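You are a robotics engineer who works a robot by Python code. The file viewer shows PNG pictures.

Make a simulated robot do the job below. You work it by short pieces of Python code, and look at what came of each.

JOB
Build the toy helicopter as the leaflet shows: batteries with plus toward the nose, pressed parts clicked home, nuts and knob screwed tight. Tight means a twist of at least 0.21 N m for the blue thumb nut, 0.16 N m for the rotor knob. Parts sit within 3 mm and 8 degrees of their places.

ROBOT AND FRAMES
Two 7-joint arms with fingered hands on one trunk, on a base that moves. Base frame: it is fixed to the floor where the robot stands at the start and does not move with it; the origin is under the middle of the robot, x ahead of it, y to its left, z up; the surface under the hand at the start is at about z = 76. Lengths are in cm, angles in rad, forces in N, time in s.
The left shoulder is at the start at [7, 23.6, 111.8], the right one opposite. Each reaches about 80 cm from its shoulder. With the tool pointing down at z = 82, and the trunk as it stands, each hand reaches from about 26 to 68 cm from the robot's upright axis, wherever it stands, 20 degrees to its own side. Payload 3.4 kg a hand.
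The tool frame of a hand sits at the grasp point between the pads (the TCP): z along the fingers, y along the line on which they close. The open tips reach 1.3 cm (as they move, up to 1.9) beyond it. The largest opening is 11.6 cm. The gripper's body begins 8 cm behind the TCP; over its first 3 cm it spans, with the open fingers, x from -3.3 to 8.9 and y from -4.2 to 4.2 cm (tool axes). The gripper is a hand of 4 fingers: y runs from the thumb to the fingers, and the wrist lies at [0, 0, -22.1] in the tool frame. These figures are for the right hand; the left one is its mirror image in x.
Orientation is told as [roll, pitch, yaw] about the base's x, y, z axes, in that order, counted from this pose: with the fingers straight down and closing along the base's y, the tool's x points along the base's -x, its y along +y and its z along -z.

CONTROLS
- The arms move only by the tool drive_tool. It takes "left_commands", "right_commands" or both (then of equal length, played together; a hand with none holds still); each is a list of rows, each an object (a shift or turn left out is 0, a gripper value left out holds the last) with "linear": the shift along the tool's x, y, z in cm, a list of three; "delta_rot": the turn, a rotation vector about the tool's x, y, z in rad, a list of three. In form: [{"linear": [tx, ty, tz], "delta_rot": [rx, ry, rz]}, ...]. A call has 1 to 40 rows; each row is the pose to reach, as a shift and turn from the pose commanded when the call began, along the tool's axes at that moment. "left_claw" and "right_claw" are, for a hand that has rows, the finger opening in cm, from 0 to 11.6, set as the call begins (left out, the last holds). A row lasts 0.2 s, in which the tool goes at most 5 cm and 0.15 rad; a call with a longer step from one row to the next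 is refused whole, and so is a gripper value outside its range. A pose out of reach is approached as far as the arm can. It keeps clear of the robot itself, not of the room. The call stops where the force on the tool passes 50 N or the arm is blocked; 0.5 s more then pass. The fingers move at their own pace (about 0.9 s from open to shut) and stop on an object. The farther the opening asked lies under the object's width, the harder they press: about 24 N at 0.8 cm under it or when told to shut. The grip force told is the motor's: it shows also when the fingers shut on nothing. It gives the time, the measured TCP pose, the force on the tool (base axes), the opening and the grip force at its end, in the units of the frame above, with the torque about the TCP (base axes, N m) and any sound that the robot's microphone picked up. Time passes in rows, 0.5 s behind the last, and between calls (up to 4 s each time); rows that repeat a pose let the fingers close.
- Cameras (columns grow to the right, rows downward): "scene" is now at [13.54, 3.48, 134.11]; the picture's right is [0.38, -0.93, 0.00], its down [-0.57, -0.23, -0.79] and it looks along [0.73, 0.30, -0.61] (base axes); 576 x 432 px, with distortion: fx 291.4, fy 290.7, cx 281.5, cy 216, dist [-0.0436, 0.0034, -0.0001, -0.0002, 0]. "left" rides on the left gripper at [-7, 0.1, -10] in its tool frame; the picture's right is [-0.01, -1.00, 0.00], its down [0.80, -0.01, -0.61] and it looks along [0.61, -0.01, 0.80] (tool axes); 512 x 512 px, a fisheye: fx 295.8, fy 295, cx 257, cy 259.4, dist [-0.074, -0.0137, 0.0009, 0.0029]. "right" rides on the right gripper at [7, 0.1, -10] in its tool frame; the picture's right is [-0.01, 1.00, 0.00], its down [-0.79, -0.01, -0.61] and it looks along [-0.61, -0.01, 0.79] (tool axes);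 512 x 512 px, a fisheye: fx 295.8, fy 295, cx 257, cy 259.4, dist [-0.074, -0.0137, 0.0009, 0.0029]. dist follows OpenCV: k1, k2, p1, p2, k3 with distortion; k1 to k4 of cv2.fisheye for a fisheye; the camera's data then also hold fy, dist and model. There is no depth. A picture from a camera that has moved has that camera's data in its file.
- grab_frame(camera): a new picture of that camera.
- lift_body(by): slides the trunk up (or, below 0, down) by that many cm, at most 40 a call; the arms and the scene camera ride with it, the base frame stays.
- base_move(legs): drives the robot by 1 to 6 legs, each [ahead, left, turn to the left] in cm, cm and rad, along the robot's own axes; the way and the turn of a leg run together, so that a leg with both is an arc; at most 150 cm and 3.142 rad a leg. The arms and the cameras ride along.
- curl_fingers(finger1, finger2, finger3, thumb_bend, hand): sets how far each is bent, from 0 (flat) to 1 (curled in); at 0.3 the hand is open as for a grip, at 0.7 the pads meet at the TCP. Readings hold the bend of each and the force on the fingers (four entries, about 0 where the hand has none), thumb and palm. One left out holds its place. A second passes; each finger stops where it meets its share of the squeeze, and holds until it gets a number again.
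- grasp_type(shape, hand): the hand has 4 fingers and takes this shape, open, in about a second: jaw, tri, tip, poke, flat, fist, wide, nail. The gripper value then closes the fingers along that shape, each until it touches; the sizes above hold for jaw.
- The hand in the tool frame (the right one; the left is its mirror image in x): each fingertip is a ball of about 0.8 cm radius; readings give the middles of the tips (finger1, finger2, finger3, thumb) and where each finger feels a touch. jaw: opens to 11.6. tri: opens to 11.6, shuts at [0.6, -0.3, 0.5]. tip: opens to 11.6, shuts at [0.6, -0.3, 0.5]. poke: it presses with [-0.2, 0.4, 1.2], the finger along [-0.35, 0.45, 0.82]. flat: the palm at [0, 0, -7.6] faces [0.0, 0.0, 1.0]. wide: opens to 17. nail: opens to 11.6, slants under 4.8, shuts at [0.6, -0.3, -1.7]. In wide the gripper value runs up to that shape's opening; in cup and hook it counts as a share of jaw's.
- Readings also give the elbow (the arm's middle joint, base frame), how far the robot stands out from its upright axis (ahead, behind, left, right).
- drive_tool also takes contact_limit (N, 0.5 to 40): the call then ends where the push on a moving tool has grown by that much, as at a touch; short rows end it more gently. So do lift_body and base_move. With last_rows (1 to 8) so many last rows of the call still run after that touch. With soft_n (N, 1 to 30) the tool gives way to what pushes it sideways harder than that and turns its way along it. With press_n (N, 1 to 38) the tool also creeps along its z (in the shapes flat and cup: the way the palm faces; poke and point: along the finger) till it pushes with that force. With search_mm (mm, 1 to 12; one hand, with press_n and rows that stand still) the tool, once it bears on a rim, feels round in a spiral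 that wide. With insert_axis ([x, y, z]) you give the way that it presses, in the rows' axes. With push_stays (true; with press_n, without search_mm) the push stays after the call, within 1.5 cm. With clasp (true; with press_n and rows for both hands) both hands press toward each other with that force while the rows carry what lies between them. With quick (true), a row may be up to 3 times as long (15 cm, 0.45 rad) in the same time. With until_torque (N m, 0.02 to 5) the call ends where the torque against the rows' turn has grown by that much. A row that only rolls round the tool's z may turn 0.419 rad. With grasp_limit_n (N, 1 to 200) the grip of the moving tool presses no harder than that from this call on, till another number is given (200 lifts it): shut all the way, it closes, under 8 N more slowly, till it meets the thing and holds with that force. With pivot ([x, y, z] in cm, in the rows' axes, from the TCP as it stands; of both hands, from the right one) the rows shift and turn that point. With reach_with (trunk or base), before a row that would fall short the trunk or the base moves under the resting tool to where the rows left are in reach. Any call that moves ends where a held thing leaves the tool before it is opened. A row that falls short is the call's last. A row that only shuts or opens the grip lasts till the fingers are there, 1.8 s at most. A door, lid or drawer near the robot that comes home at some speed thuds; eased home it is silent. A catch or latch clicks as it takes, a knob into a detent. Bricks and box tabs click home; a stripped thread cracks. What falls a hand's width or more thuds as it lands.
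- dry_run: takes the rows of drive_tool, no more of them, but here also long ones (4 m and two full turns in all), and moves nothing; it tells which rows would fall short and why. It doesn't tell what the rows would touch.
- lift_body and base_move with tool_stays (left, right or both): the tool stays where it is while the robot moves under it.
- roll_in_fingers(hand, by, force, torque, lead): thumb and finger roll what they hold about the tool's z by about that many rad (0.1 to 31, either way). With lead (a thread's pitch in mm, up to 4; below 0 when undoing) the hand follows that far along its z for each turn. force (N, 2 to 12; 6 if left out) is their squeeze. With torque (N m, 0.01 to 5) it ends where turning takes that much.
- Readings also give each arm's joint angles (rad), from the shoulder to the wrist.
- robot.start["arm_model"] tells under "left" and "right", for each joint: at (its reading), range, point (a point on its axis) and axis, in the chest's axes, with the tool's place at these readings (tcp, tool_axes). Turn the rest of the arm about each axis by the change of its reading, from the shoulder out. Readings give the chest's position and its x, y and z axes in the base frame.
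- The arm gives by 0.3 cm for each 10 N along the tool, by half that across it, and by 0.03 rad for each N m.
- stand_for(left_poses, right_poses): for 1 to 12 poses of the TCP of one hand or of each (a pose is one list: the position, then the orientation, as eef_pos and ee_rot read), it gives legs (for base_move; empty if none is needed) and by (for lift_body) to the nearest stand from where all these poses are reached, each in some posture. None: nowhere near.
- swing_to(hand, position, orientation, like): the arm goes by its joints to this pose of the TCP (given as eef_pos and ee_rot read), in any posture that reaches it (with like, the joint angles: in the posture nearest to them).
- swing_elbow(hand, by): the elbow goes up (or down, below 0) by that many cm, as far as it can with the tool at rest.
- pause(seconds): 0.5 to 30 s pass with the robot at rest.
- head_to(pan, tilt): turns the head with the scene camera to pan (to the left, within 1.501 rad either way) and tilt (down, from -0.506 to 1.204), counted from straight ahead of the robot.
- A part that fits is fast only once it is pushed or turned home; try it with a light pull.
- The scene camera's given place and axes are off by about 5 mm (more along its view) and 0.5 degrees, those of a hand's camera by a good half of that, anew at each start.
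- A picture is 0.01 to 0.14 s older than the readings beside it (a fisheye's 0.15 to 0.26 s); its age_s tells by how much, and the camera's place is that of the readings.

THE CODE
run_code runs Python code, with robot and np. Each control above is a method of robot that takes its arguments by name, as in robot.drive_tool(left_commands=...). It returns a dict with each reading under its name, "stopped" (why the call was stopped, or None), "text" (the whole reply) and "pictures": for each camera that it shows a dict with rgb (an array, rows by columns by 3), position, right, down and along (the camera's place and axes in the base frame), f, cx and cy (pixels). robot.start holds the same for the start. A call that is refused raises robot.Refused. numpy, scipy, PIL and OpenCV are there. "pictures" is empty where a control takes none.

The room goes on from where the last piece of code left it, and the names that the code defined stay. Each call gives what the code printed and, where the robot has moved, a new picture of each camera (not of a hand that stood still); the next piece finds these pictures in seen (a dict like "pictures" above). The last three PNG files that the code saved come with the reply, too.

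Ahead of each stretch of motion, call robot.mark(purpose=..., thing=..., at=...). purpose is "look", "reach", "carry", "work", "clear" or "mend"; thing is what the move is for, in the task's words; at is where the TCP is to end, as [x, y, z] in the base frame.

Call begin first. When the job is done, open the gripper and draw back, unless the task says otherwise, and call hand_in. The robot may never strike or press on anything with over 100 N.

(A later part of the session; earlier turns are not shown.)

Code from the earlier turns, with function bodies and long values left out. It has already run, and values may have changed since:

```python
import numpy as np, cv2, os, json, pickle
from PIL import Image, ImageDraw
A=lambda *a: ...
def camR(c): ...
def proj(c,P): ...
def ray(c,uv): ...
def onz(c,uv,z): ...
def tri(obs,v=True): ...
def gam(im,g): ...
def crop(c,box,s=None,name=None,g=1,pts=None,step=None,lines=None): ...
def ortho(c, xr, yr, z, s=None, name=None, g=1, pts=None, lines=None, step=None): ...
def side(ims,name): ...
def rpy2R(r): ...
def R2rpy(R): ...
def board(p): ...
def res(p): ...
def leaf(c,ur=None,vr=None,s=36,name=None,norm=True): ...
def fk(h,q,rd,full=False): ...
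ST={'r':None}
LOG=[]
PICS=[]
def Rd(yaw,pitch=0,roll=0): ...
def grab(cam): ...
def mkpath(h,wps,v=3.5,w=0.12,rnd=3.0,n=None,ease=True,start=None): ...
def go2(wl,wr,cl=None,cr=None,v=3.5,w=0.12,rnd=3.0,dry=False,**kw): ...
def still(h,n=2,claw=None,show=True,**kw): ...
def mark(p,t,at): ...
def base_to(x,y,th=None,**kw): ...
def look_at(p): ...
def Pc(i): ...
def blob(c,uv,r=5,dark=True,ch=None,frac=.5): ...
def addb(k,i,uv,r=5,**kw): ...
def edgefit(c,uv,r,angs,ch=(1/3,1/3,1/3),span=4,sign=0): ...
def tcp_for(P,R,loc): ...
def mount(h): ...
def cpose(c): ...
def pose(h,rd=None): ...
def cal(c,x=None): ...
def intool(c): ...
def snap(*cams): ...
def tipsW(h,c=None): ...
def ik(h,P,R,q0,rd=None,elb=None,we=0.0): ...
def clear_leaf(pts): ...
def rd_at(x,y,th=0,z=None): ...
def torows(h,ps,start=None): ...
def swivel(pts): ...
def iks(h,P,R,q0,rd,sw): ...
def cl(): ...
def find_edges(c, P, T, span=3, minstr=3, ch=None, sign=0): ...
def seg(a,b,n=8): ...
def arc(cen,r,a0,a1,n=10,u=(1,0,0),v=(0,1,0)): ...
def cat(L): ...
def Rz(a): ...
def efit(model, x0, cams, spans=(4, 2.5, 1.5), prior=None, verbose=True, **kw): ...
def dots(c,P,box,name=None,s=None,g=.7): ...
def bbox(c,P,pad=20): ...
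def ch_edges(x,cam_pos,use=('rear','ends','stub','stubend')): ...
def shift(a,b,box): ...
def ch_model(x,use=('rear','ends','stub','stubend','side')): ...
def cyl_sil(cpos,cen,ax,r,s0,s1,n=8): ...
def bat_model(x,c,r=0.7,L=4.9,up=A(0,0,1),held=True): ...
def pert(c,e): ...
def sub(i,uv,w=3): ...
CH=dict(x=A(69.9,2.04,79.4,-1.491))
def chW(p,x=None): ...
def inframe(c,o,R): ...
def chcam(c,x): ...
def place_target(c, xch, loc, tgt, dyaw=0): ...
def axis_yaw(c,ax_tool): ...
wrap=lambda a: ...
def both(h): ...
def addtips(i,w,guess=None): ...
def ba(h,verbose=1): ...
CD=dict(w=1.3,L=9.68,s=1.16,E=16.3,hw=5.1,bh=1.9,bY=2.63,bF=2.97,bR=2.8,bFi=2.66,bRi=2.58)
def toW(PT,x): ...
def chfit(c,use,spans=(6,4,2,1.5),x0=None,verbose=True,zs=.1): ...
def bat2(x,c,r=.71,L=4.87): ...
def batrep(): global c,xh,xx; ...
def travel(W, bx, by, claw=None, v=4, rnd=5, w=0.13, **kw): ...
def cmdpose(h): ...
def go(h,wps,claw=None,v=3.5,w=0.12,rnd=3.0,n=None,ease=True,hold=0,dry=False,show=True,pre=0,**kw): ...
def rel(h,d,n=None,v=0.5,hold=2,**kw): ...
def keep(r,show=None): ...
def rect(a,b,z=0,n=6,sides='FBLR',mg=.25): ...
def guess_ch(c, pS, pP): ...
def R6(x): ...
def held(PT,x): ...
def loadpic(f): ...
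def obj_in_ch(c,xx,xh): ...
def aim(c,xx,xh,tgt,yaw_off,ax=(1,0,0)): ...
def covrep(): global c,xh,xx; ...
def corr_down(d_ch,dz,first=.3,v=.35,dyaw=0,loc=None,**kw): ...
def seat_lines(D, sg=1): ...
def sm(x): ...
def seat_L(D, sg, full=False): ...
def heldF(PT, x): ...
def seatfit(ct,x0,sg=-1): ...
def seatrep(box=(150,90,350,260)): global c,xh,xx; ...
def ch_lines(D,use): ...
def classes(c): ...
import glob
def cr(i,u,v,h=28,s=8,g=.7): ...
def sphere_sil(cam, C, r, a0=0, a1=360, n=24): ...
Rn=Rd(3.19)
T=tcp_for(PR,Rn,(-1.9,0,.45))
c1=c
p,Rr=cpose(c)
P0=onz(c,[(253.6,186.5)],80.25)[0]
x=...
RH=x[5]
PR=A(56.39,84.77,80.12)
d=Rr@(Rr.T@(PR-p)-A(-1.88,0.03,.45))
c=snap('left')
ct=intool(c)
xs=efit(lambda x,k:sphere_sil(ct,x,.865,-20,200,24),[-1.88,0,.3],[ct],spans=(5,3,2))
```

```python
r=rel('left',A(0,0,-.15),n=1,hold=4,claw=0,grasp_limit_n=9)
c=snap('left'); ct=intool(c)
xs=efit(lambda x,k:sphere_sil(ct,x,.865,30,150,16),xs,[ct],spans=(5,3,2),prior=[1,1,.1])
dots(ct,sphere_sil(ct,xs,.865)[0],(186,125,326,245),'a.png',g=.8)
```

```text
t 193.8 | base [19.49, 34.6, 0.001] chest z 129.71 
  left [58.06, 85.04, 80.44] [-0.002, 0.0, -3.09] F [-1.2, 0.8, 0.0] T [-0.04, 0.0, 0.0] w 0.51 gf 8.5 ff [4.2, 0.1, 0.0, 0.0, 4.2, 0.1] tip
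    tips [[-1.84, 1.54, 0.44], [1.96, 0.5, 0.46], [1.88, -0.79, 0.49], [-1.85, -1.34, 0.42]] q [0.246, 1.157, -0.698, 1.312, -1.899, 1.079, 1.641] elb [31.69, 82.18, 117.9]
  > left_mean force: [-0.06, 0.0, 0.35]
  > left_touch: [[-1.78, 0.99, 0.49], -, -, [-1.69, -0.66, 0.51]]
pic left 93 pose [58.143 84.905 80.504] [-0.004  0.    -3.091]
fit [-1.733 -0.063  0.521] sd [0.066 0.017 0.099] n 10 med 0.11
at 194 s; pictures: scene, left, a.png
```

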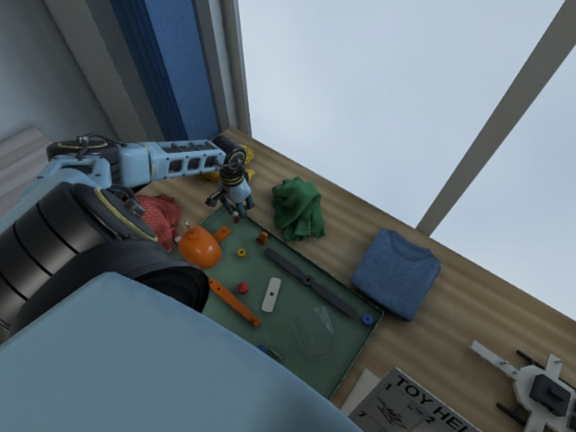

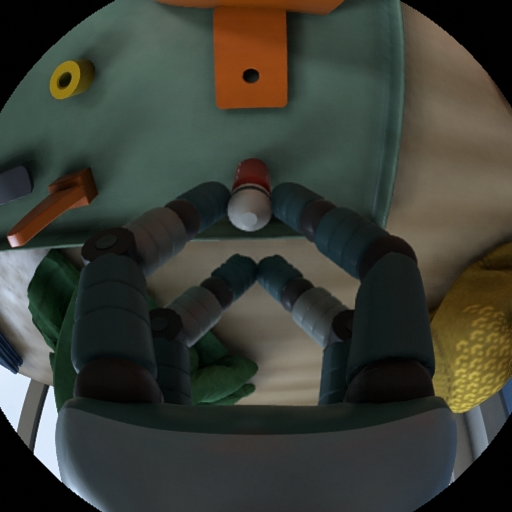

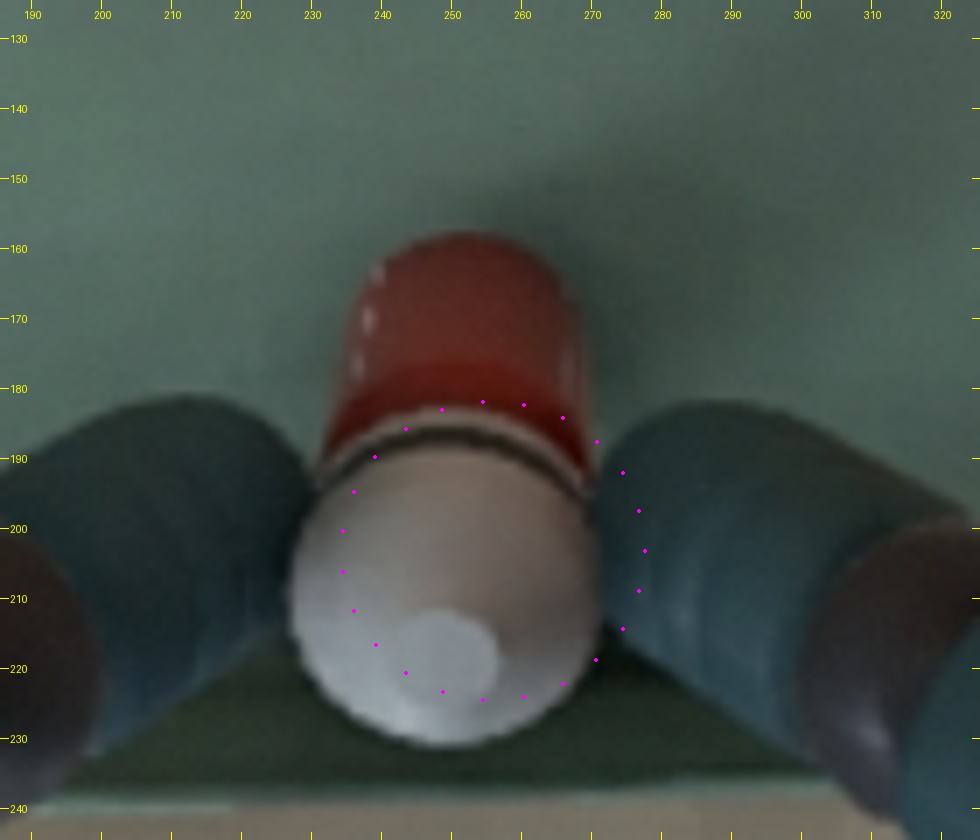

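```python
Rn=Rd(3.19); loc=A(-1.7,.1,4.2); tgt=chW((6.8,-1.85,.5))-Rn@loc; print(tgt)
mark('carry','red pilot',tgt)
p,Rr=pose('left')
r=go('left',[(p+A(0,0,2.5),Rr),(p+A(0.5,-1,9.5),Rr)],v=2.5,rnd=1,hold=0,grasp_limit_n=14)
c=snap('left'); crop(c,(186,125,326,245),name='b.png',g=.8)
if min(r['left_finger forces'][0],r['left_finger forces'][4])>3:
    r=base_to(23,-0.7,0); print(cl())
    W=[(A(70,16,93),Rn),(tgt+A(0,0,7),Rn),(tgt+A(0,0,2.4),Rn)]
    r=go('left',W,v=4,rnd=3,hold=2); print(cl())
    c=snap('left'); crop(c,(0,0,512,512),s=2,name='a.png',g=.6)
```

```text
[71.279 -4.509 84.235]
t 195.5 | base [19.49, 34.6, 0.001] chest z 129.71 
  left [58.67, 84.1, 89.83] [-0.004, 0.0, -3.09] F [-0.6, -0.5, -0.4] T [-0.01, 0.03, -0.01] w 0.59 gf 14.5 ff [13.9, 0.0, 0.1, 0.0, 13.9, 0.0] tip
    tips [[-1.98, 1.54, 0.52], [1.86, 0.39, 0.4], [1.89, -0.65, 0.29], [-1.77, -1.14, 0.4]] q [0.243, 1.386, -0.627, 1.592, -1.778, 1.197, 1.759] elb [30.3, 85.0, 123.38]
  > left_touch: [[-1.82, 1.01, 0.46], -, -, [-1.82, -0.58, 0.56]]
pic left 94 pose [58.687 83.939 89.947] [-0.003  0.    -3.092]
t 198.3 | base [22.9, -0.44, -0.008] chest z 129.52 
  left [62.52, 48.42, 89.91] [-0.007, 0.001, -3.101] F [0.5, 0.4, 0.3] T [0.03, 0.0, 0.02] w 0.59 gf 13.7 ff [13.8, 0.0, 0.0, 0.1, 13.7, 0.0] tip
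  right [73.66, -26.27, 113.86] [0.001, 0.002, -0.008] F [-0.7, 0.2, 0.2] T [0.0, 0.02, -0.01] w 11.61 gf 0.0 ff [0.0, 0.0, 0.0, 0.0, 0.0, 0.1] jaw
  > left_touch: [[-1.84, 0.97, 0.41], -, -, [-1.85, -0.59, 0.51]]
21.8
t 203.1 | base [22.9, -0.44, -0.008] chest z 129.76 
  left [71.51, -4.31, 86.72] [0.002, 0.001, -3.091] F [0.0, 0.3, 0.0] T [0.01, 0.03, 0.01] w 0.59 gf 14.6 ff [13.0, 0.0, 0.1, 0.0, 13.2, 0.1] tip
    tips [[-1.98, 1.54, 0.52], [1.86, 0.39, 0.4], [1.89, -0.65, 0.29], [-1.77, -1.14, 0.4]] q [0.846, -0.068, -1.107, 0.997, -2.436, 1.52, 2.534] elb [51.01, 18.71, 112.77]
  > left_mean force: [0.1, -0.36, -0.27]
  > left_touch: [[-1.86, 0.98, 0.5], -, -, [-1.82, -0.56, 0.51]]
10.6
pic left 96 pose [71.425 -4.39  86.717] [ 0.002  0.002 -3.092]
at 203 s; pictures: scene, right, left, b.png, a.png
```

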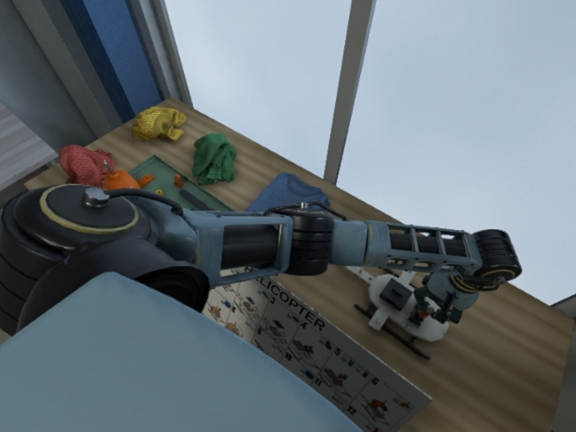

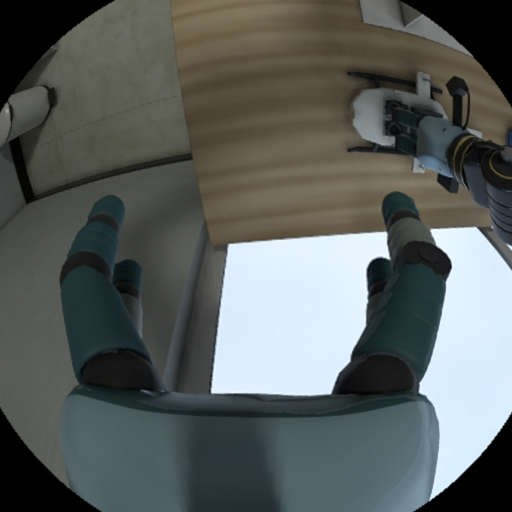

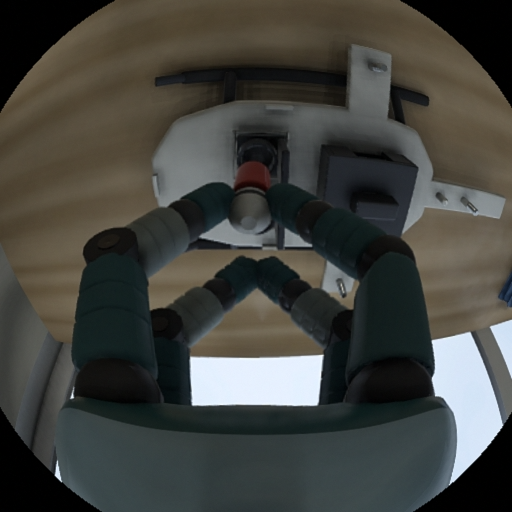

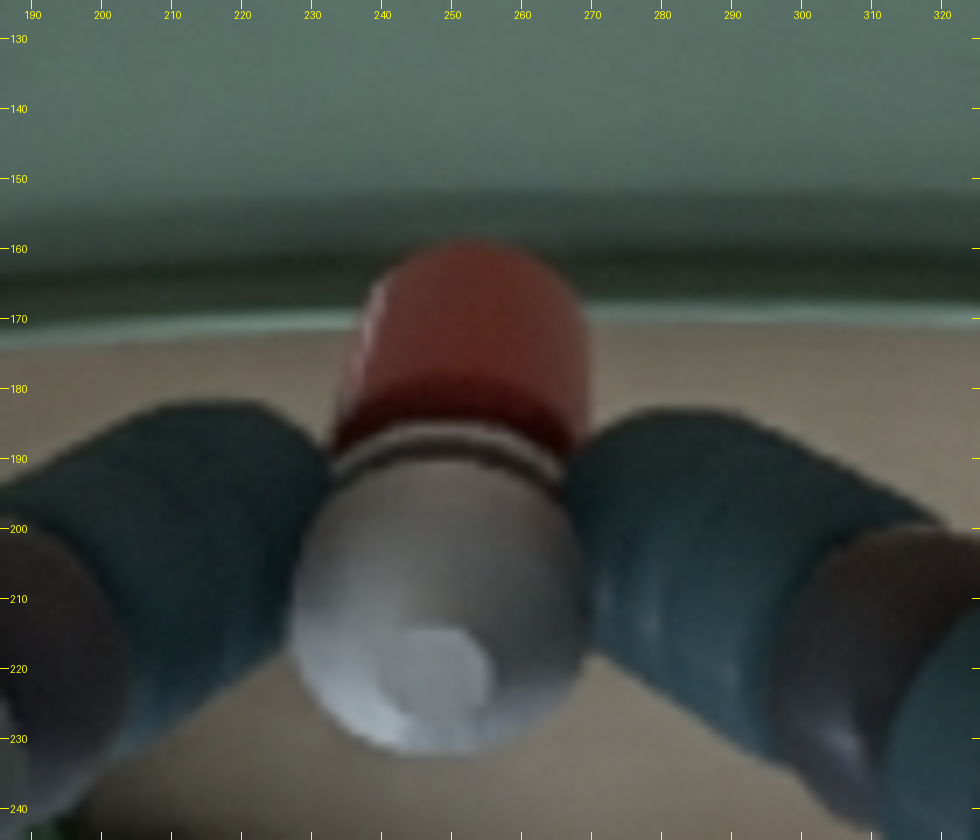

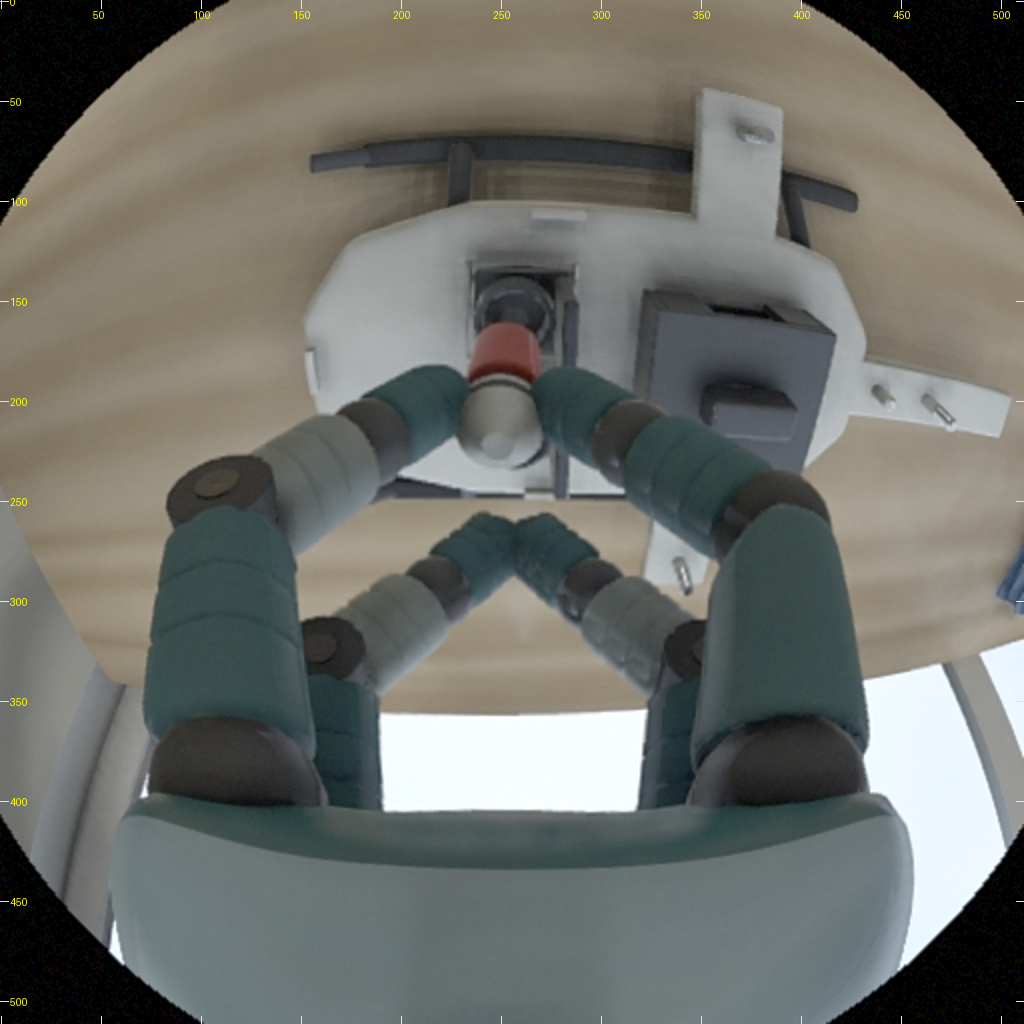

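```python
xx=chfit(c,('rearS','endsS','frontS','stubP','stub0P','stubend','endsP'),x0=CH['x']+A(0,.3,0,0))
cc=chcam(c,xx); ct=intool(c)
def footfit(ct,x0,z=4.2,r=.78):
    return efit(lambda x,k:arc((x[0],x[1],z),r,105,255,14),x0,[ct],spans=(4,2.5,1.5),ch=(1,-.5,-.5))
xf=footfit(ct,[-1.7,.05])
p,Rr=cpose(c); F=p+Rr@A(*xf,4.2); Fc=(F-xx[:3])@Rz(xx[3]); print('foot in chassis',Fc)
dots(c,np.vstack([p+arc((*xf,4.2),.78,105,255,14)[0]@Rr.T,toW(ch_lines(CD,('rearS','endsS','frontS','stubP','stub0P','stubend','endsP')),xx)[0]]),(200,30,512,310),'a.png',g=.6)
ortho(cc,(4.5,9),(-4.2,.5),1.5,name='b.png',g=.5,pts=arc(Fc,.78,0,360,24)[0],step=.5)
```

```text
fit [71.129  2.388 79.548 -1.523] sd [0.015 0.019 0.039 0.002] n 48 med 0.17
fit [-1.554  0.126] sd [0.014 0.021] n 13 med 0.34
foot in chassis [ 6.923 -1.572  2.966]
at 203 s; pictures: a.png, b.png
```

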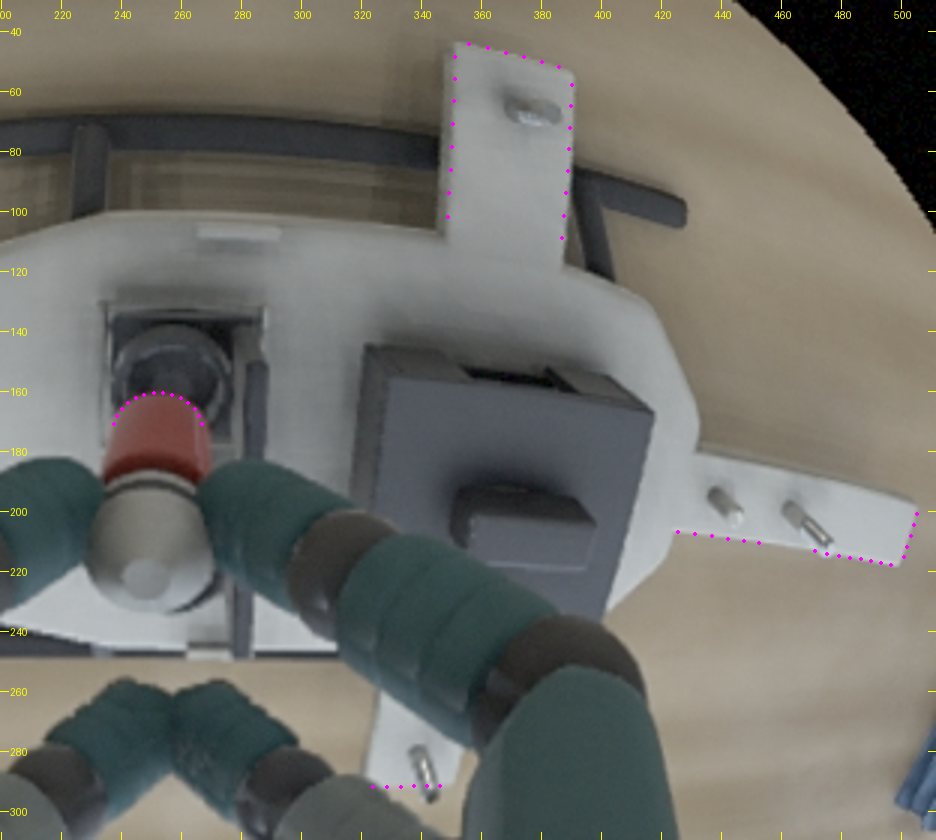

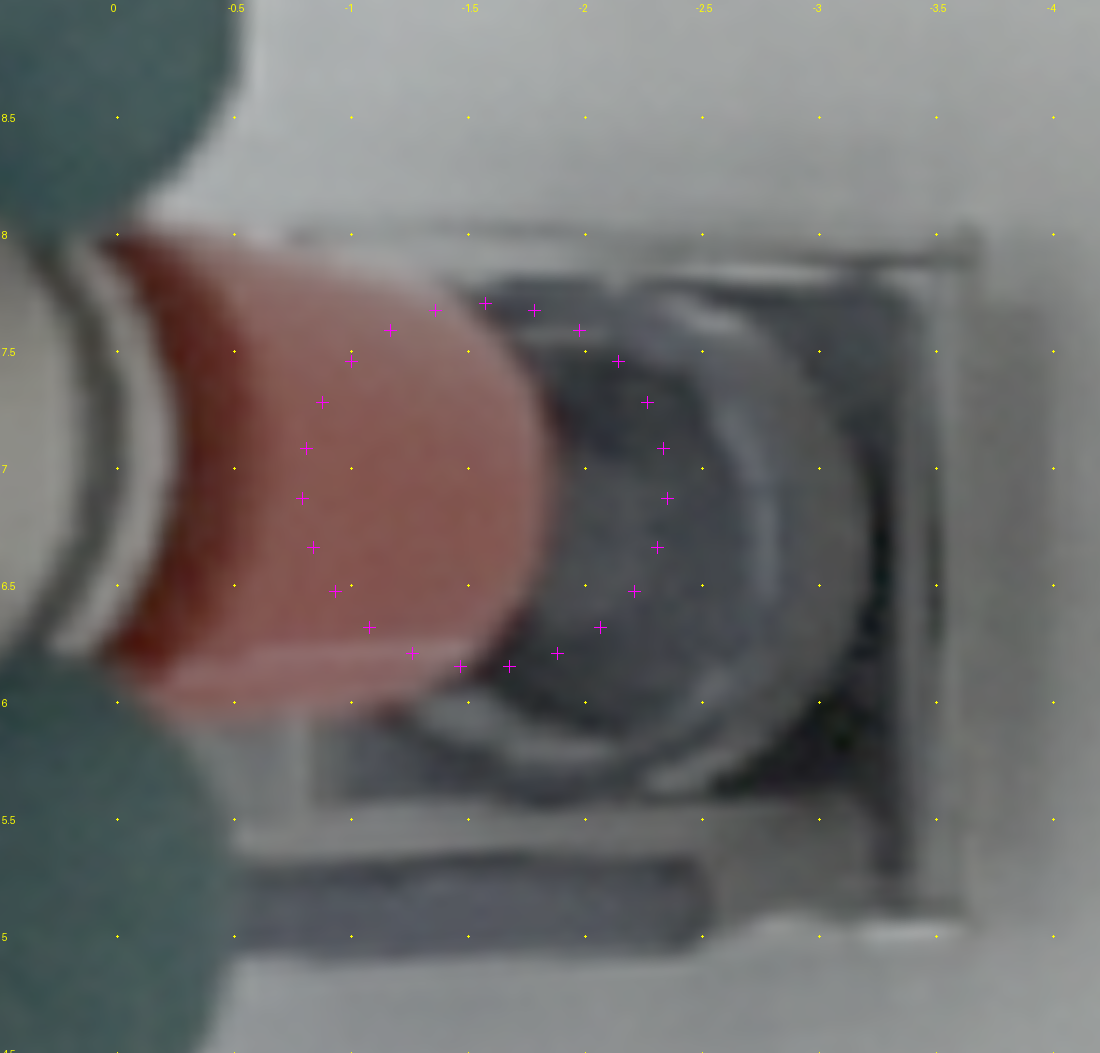

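```python
UP=('rearS','endsS','frontS','stubP','stub0P','stubend','endsP')
def pilotrep(Yc,use=UP):
    global c,xx,xf,Fc
    c=snap('left'); ct=intool(c); xx=chfit(c,use,x0=xx); xf=footfit(ct,xf,ZF)
    p,Rr=cpose(c); Fc=(p+Rr@A(*xf,ZF)-xx[:3])@Rz(xx[3]); print('foot in chassis',Fc,'cl',cl())
    ortho(chcam(c,xx),(4.5,9),(Yc-2.3,Yc+2.3),1.5,name='b.png',g=.5,pts=arc(Fc,.78,0,360,24)[0],step=.5,s=180)
ZF=4.2
r=corr_down((6.7-Fc[0],-1.84-Fc[1]),1.15,first=.4,v=.45,contact_limit=2.5)
pilotrep(-1.85)
```

```text
t 204.2 | base [22.9, -0.44, -0.008] chest z 129.76 
  left [71.24, -4.09, 85.59] [0.0, 0.001, -3.091] F [-0.2, -0.3, -0.3] T [0.01, -0.04, -0.02] w 0.59 gf 14.2 ff [13.1, 0.0, 0.1, 0.0, 13.2, 0.0] tip
    tips [[-1.98, 1.54, 0.52], [1.86, 0.39, 0.4], [1.89, -0.65, 0.29], [-1.77, -1.14, 0.4]] q [0.829, -0.063, -1.117, 0.986, -2.442, 1.496, 2.529] elb [50.8, 18.8, 112.15]
  > left_touch: [[-1.72, 1.03, 0.43], -, -, [-1.81, -0.64, 0.59]]
pic left 97 pose [71.071 -4.146 85.675] [ 0.     0.002 -3.092]
fit [71.039  2.242 79.493 -1.526] sd [0.015 0.019 0.03  0.002] n 45 med 0.13
fit [-1.551  0.125] sd [0.013 0.016] n 14 med 0.22
foot in chassis [ 6.517 -1.798  1.979] cl 10.1
at 204 s; pictures: scene, left, b.png
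```

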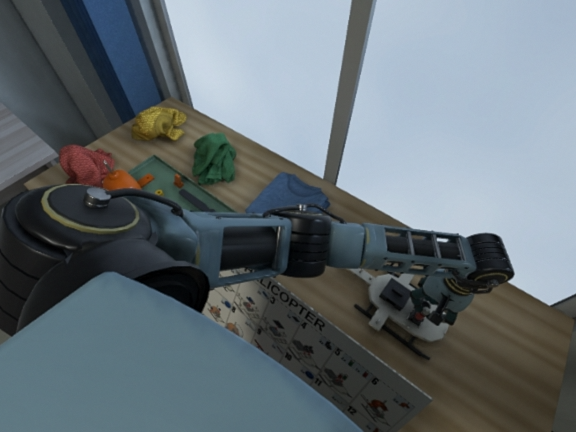

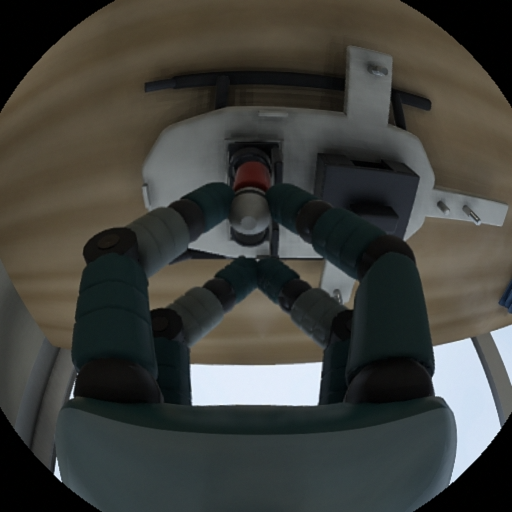

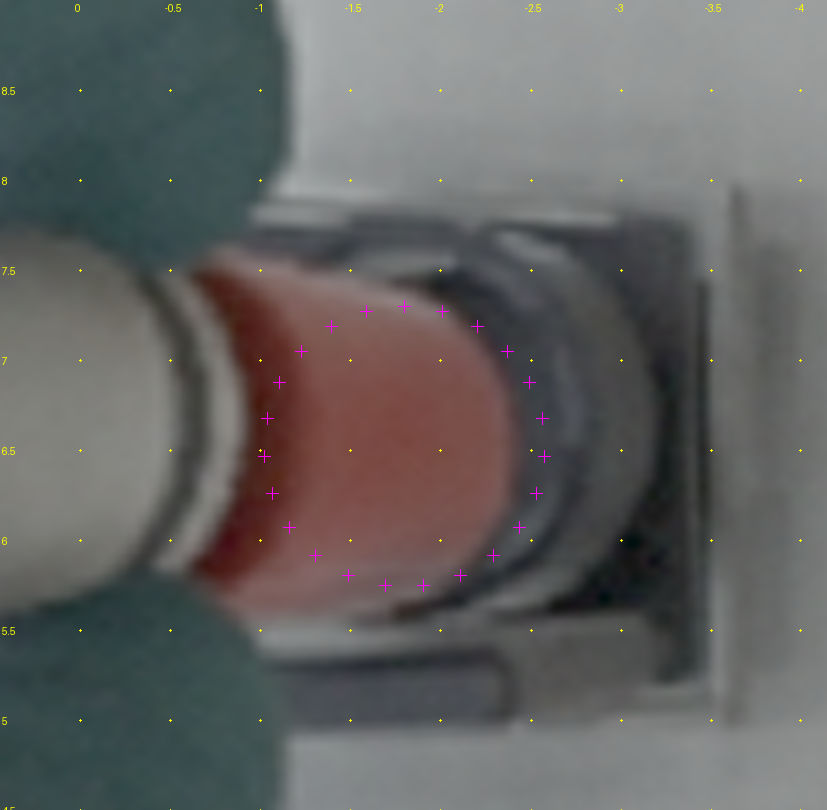

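```python
r=corr_down((0.14,-0.05),1.5,first=.2,v=.3,contact_limit=3)
pilotrep(-1.85)
```

```text
t 205.7 | base [22.9, -0.44, -0.008] chest z 129.75 | STOP: stopped in row 5 (left hand): the force on the tool changed by as much as was asked; the commanded pose now li
  left [71.08, -4.11, 84.73] [0.002, 0.003, -3.091] F [0.4, 0.4, 0.0] T [-0.04, 0.0, 0.01] w 0.59 gf 14.2 ff [13.4, 0.0, 0.1, 0.1, 13.2, 0.0] tip
    tips [[-1.98, 1.54, 0.52], [1.86, 0.39, 0.4], [1.89, -0.65, 0.29], [-1.77, -1.14, 0.4]] q [0.824, -0.072, -1.122, 0.962, -2.445, 1.475, 2.525] elb [50.57, 18.45, 111.94]
  > left_touch: [[-1.64, 0.97, 0.48], -, -, [-1.67, -0.56, 0.48]]
pic left 98 pose [70.988 -4.219 84.836] [ 0.003  0.003 -3.091]
fit [71.031  2.262 79.665 -1.522] sd [0.015 0.019 0.056 0.003] n 43 med 0.28
fit [-1.425  0.172] sd [0.017 0.022] n 14 med 0.44
foot in chassis [ 6.658 -1.772  0.967] cl 10.0
at 206 s; pictures: scene, left, b.png
```

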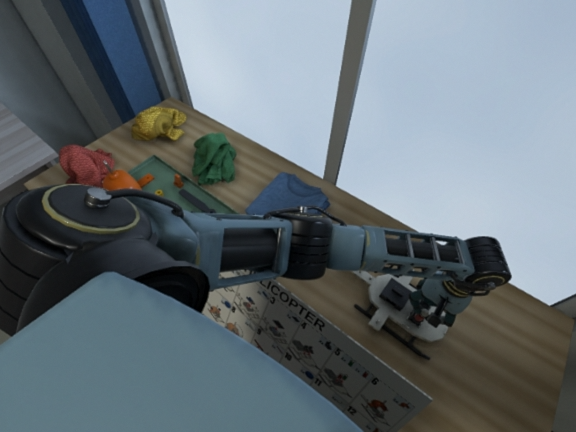

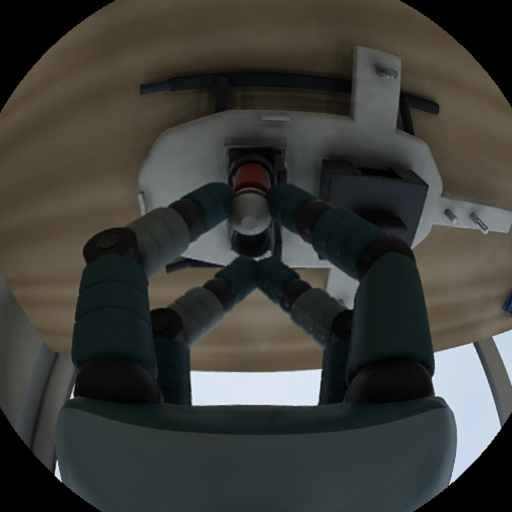

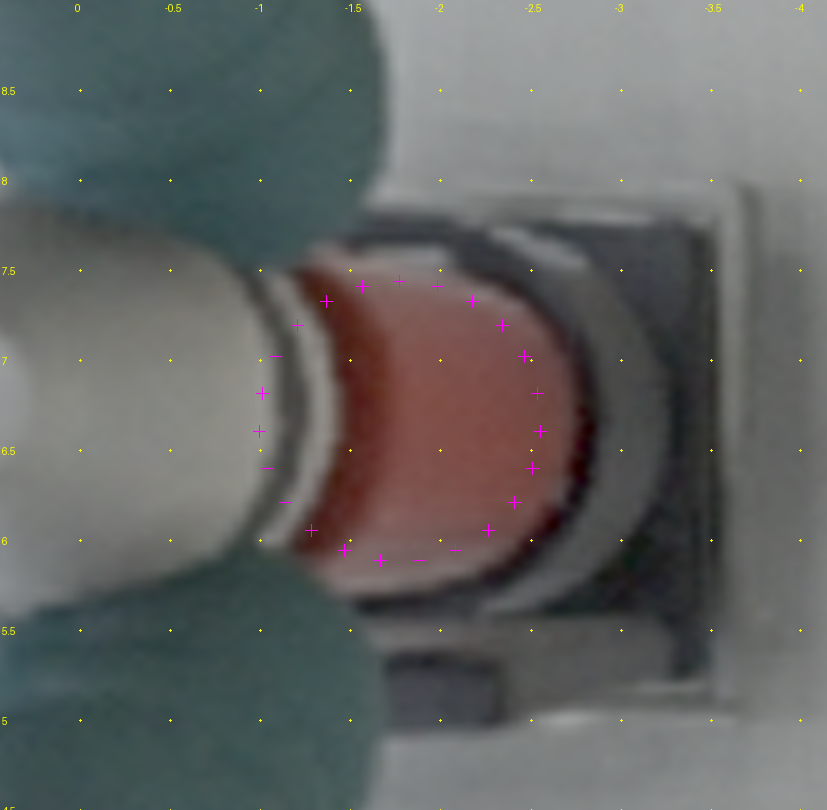

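```python
mark('work','red pilot',pose('left')[0]-A(0,0,.5))
r=still('left',5,press_n=11)
pilotrep(-1.85)
```

```text
t 207.1 | base [22.9, -0.44, -0.008] chest z 129.72 
  left [71.03, -4.02, 83.97] [-0.002, -0.004, -3.093] F [1.6, 2.1, 11.6] T [0.11, 0.24, -0.02] w 0.67 gf 14.1 ff [15.3, 0.0, 0.0, 0.0, 26.4, 0.0] tip
    tips [[-1.98, 1.54, 0.52], [1.86, 0.39, 0.4], [1.89, -0.65, 0.29], [-1.77, -1.14, 0.4]] q [0.827, -0.094, -1.126, 0.902, -2.443, 1.449, 2.505] elb [50.69, 17.68, 112.42]
  > left_mean force: [0.36, 0.05, 5.4]
  > left_touch: [[-1.71, 0.92, 0.42], -, -, [-1.8, -0.98, 0.82]]
pic left 99 pose [71.018 -4.268 84.248] [-0.001 -0.004 -3.094]
fit [71.02   2.275 79.652 -1.531] sd [0.014 0.021 0.052 0.003] n 32 med 0.08
fit [-1.195  0.264] sd [0.015 0.027] n 11 med 0.26
foot in chassis [ 6.804 -1.473  0.4  ] cl 10.0
at 207 s; pictures: scene, left, b.png
```

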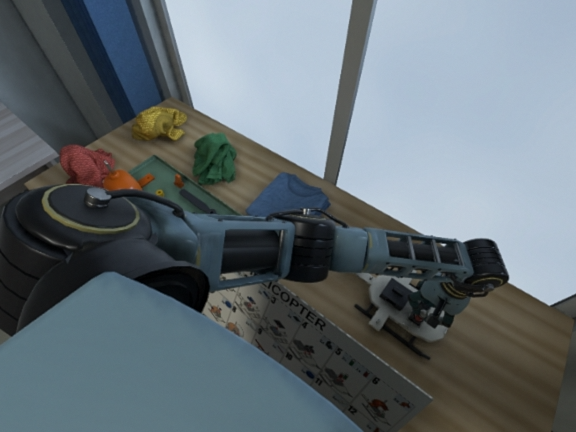

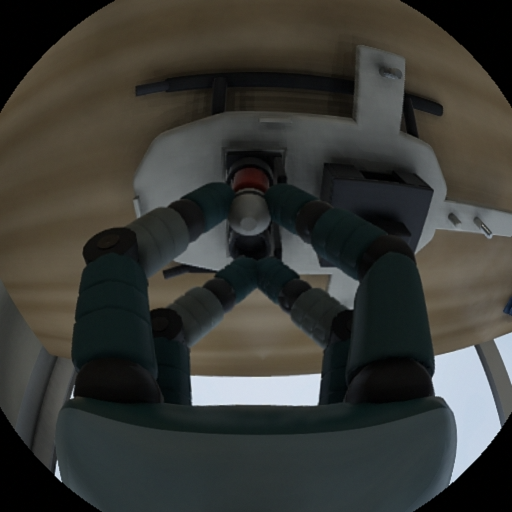

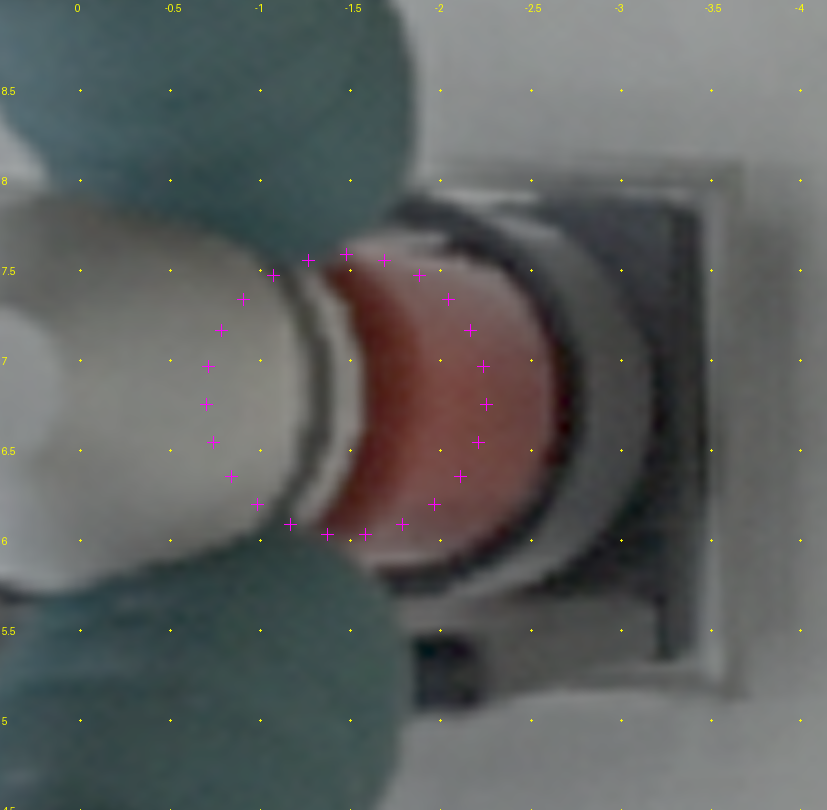

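```python
print([ (c_['id'],c_['rd']['head pan, tilt'],c_['rd']['robot x, y, heading'],round(c_['position'][2])) for c_ in PICS if c_['cam']=='scene'])
print(sorted(glob.glob('*.png')))
crop(Pc(0),(0,0,576,432),s=2,name='a.png')
crop(Pc(3),(0,0,576,432),s=2,name='b.png')
```

```text
[(0, [0.384, 0.658], [-0.33, -0.27, 0.003], 134), (3, [1.101, 0.648], [-0.33, -0.27, 0.003], 134), (4, [0.099, 0.848], [18.11, 10.01, -0.001], 146), (16, [0.099, 0.848], [21.04, -2.56, -0.008], 146), (65, [0.752, 0.951], [13.96, 53.44, 0.005], 149), (68, [0.752, 0.951], [13.96, 53.43, 0.005], 149), (73, [0.752, 0.951], [13.96, 53.43, 0.005], 149), (75, [0.752, 0.951], [13.96, 53.43, 0.005], 149), (78, [0.752, 0.951], [12.2, 35.99, -0.0], 150), (82, [0.752, 0.951], [22.97, -0.61, 0.011], 150)]
['17.png', '21.png', '35.png', '36.png', 'a.png', 'b.png', 'c.png']
at 207 s; pictures: a.png, b.png
```

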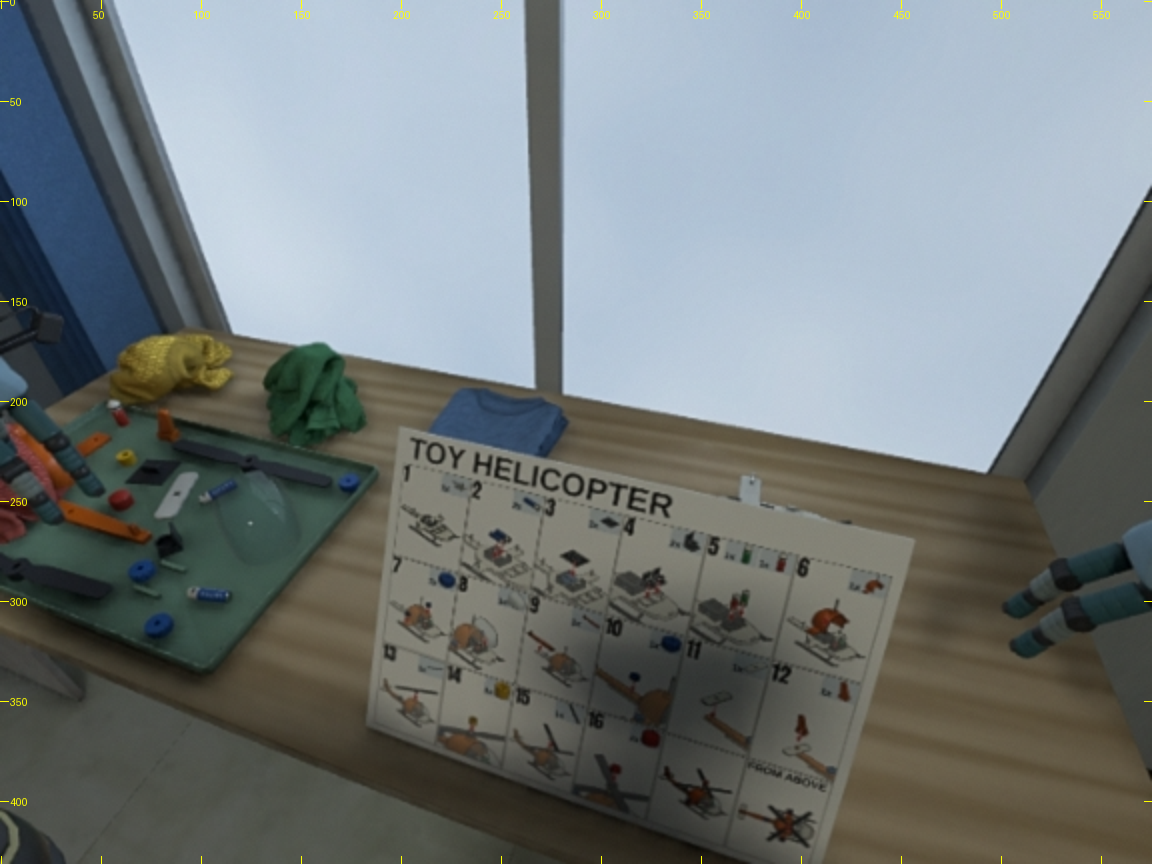

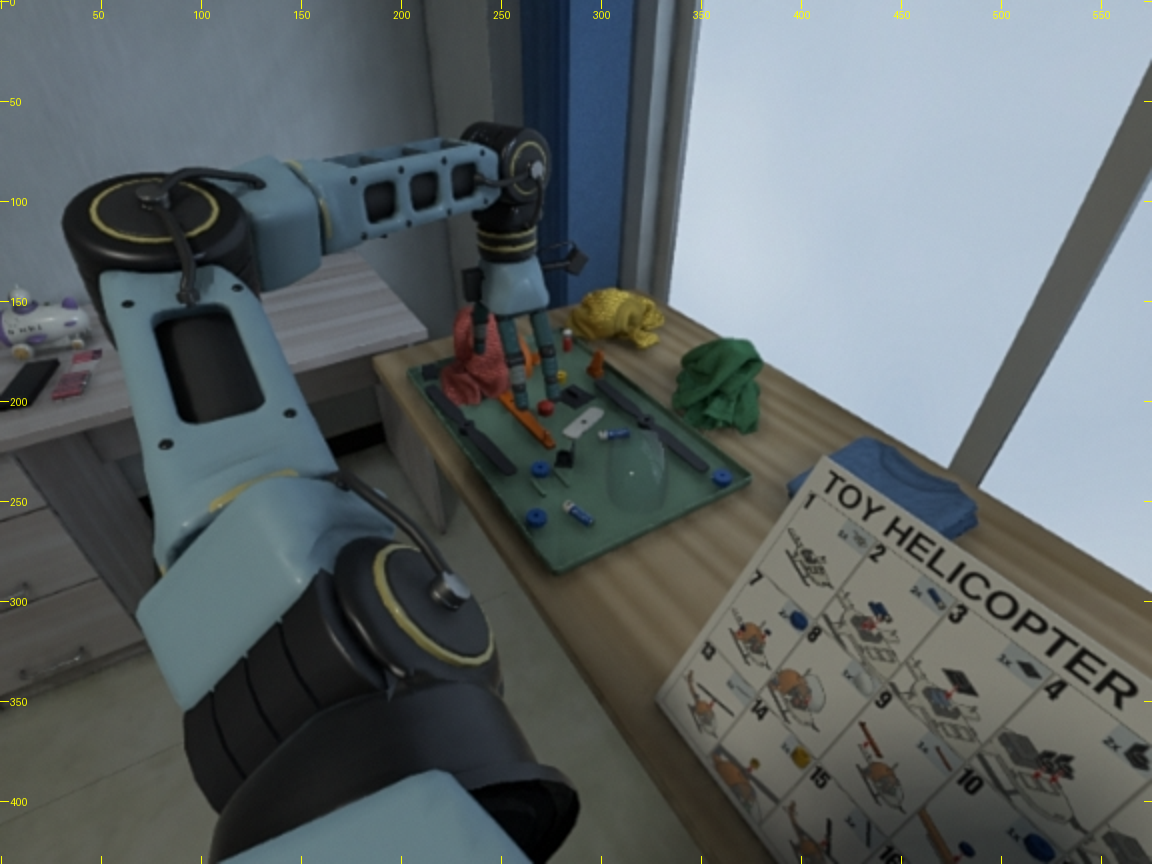

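```python
ims=[Image.fromarray(gam(PICS[i]['rgb'],.7)).resize((340,340)) for i in (5,6,7,8)]
side(ims,'a.png')
ims=[Image.fromarray(gam(PICS[i]['rgb'],.7)).resize((340,340)) for i in (9,10,11,12)]
side(ims,'b.png')
crop(Pc(4),(0,0,576,432),s=2,name='c.png',g=.7)
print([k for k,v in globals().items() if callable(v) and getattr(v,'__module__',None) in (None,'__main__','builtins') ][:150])
```

```text
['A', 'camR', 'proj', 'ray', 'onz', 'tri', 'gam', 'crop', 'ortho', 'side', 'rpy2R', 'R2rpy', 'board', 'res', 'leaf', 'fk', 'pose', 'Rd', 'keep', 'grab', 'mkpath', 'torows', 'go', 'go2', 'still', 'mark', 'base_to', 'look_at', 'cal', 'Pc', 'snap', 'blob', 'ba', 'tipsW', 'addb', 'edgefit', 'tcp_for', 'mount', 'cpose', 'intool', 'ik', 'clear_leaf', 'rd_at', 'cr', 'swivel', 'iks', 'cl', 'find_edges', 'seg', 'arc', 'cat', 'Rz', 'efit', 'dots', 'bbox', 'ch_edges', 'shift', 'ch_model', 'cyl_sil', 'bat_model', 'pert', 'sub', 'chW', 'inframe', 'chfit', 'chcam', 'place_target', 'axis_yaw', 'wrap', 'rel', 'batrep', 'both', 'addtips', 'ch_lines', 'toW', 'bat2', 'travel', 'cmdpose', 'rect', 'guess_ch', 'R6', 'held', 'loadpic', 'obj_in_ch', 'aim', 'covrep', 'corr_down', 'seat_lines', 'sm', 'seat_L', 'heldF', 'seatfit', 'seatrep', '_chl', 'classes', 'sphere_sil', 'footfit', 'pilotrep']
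at 207 s; pictures: a.png, b.png, c.png
```

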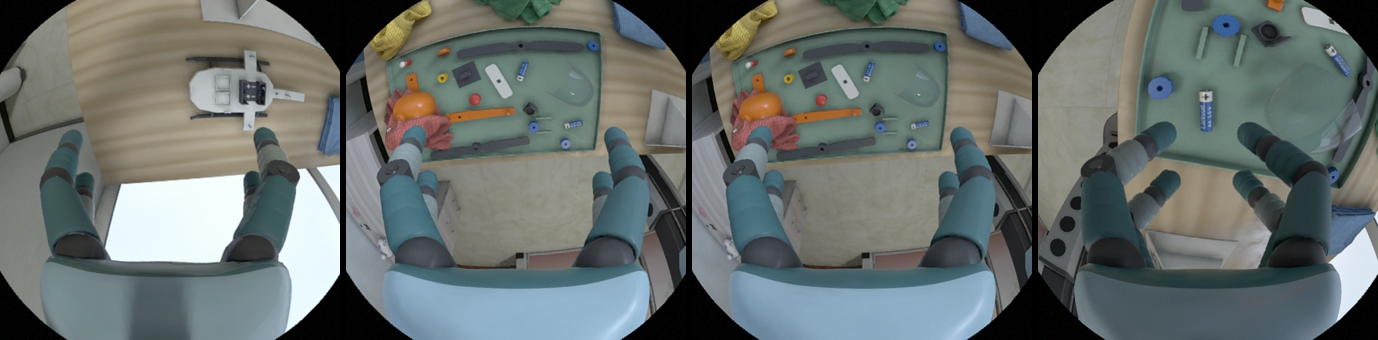

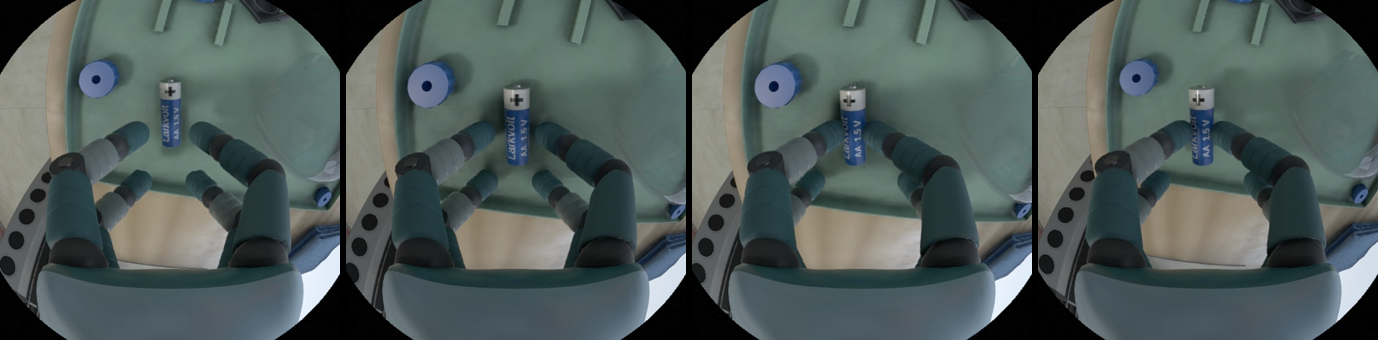

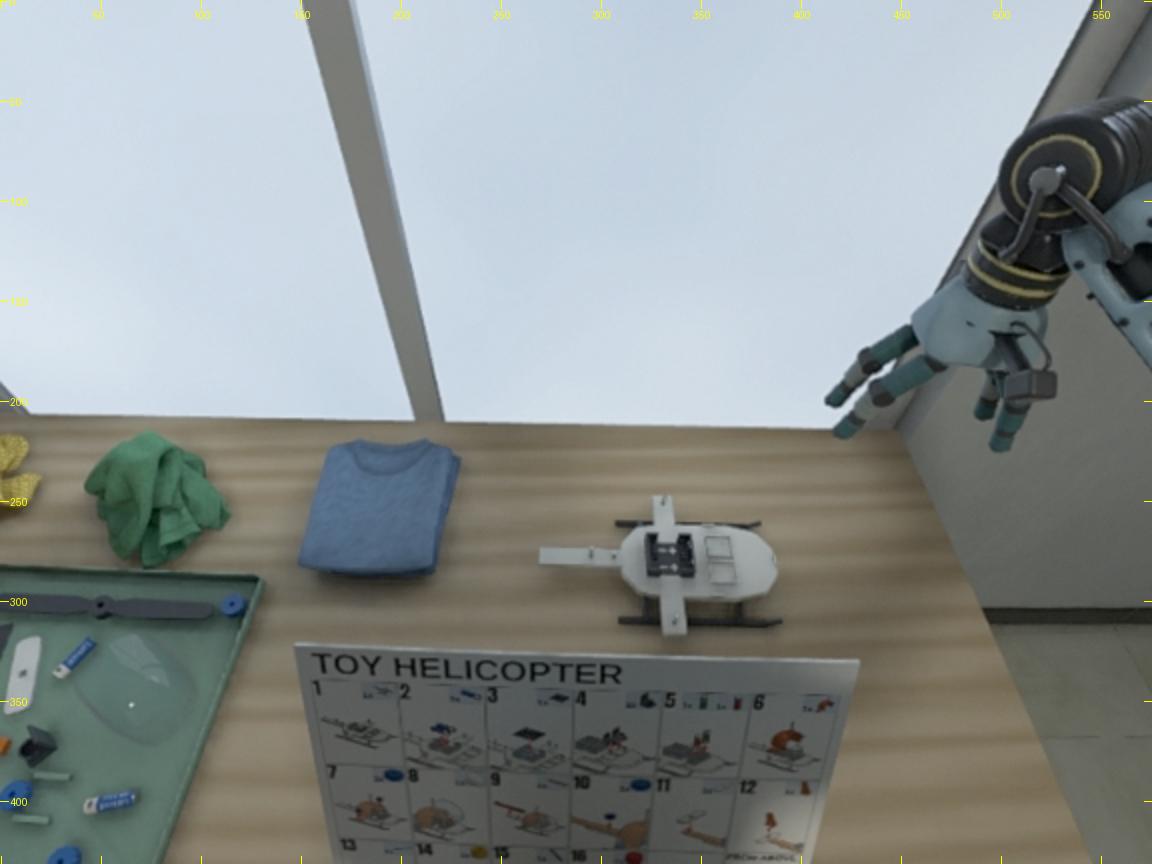

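```python
side([crop(Pc(i),(215,135,295,245),s=5,g=.55) for i in (97,98,99)],'a.png')
for r_ in LOG[-6:]:
    if 'left_eef_pos' in r_: print(r_['time_s'],[L for L in r_['text'].split('\n') if 'heard' in L or 'stopped' in L])
s=snap('scene'); cr_=snap('right')
side([crop(s,(385,275,465,345),s=8,g=.7),crop(cr_,(345,80,425,150),s=8,g=.7)],'b.png')
```

```text
204.2 []
205.7 ["stopped in row 5 (left hand): the force on the tool changed by as much as was asked; the commanded pose now lies on the row's line, as far along as the tool got"]
207.1 []
pic scene 100
pic right 101 pose [ 73.369 -26.306 113.888] [ 0.     0.002 -0.004]
at 207 s; pictures: a.png, b.png
```

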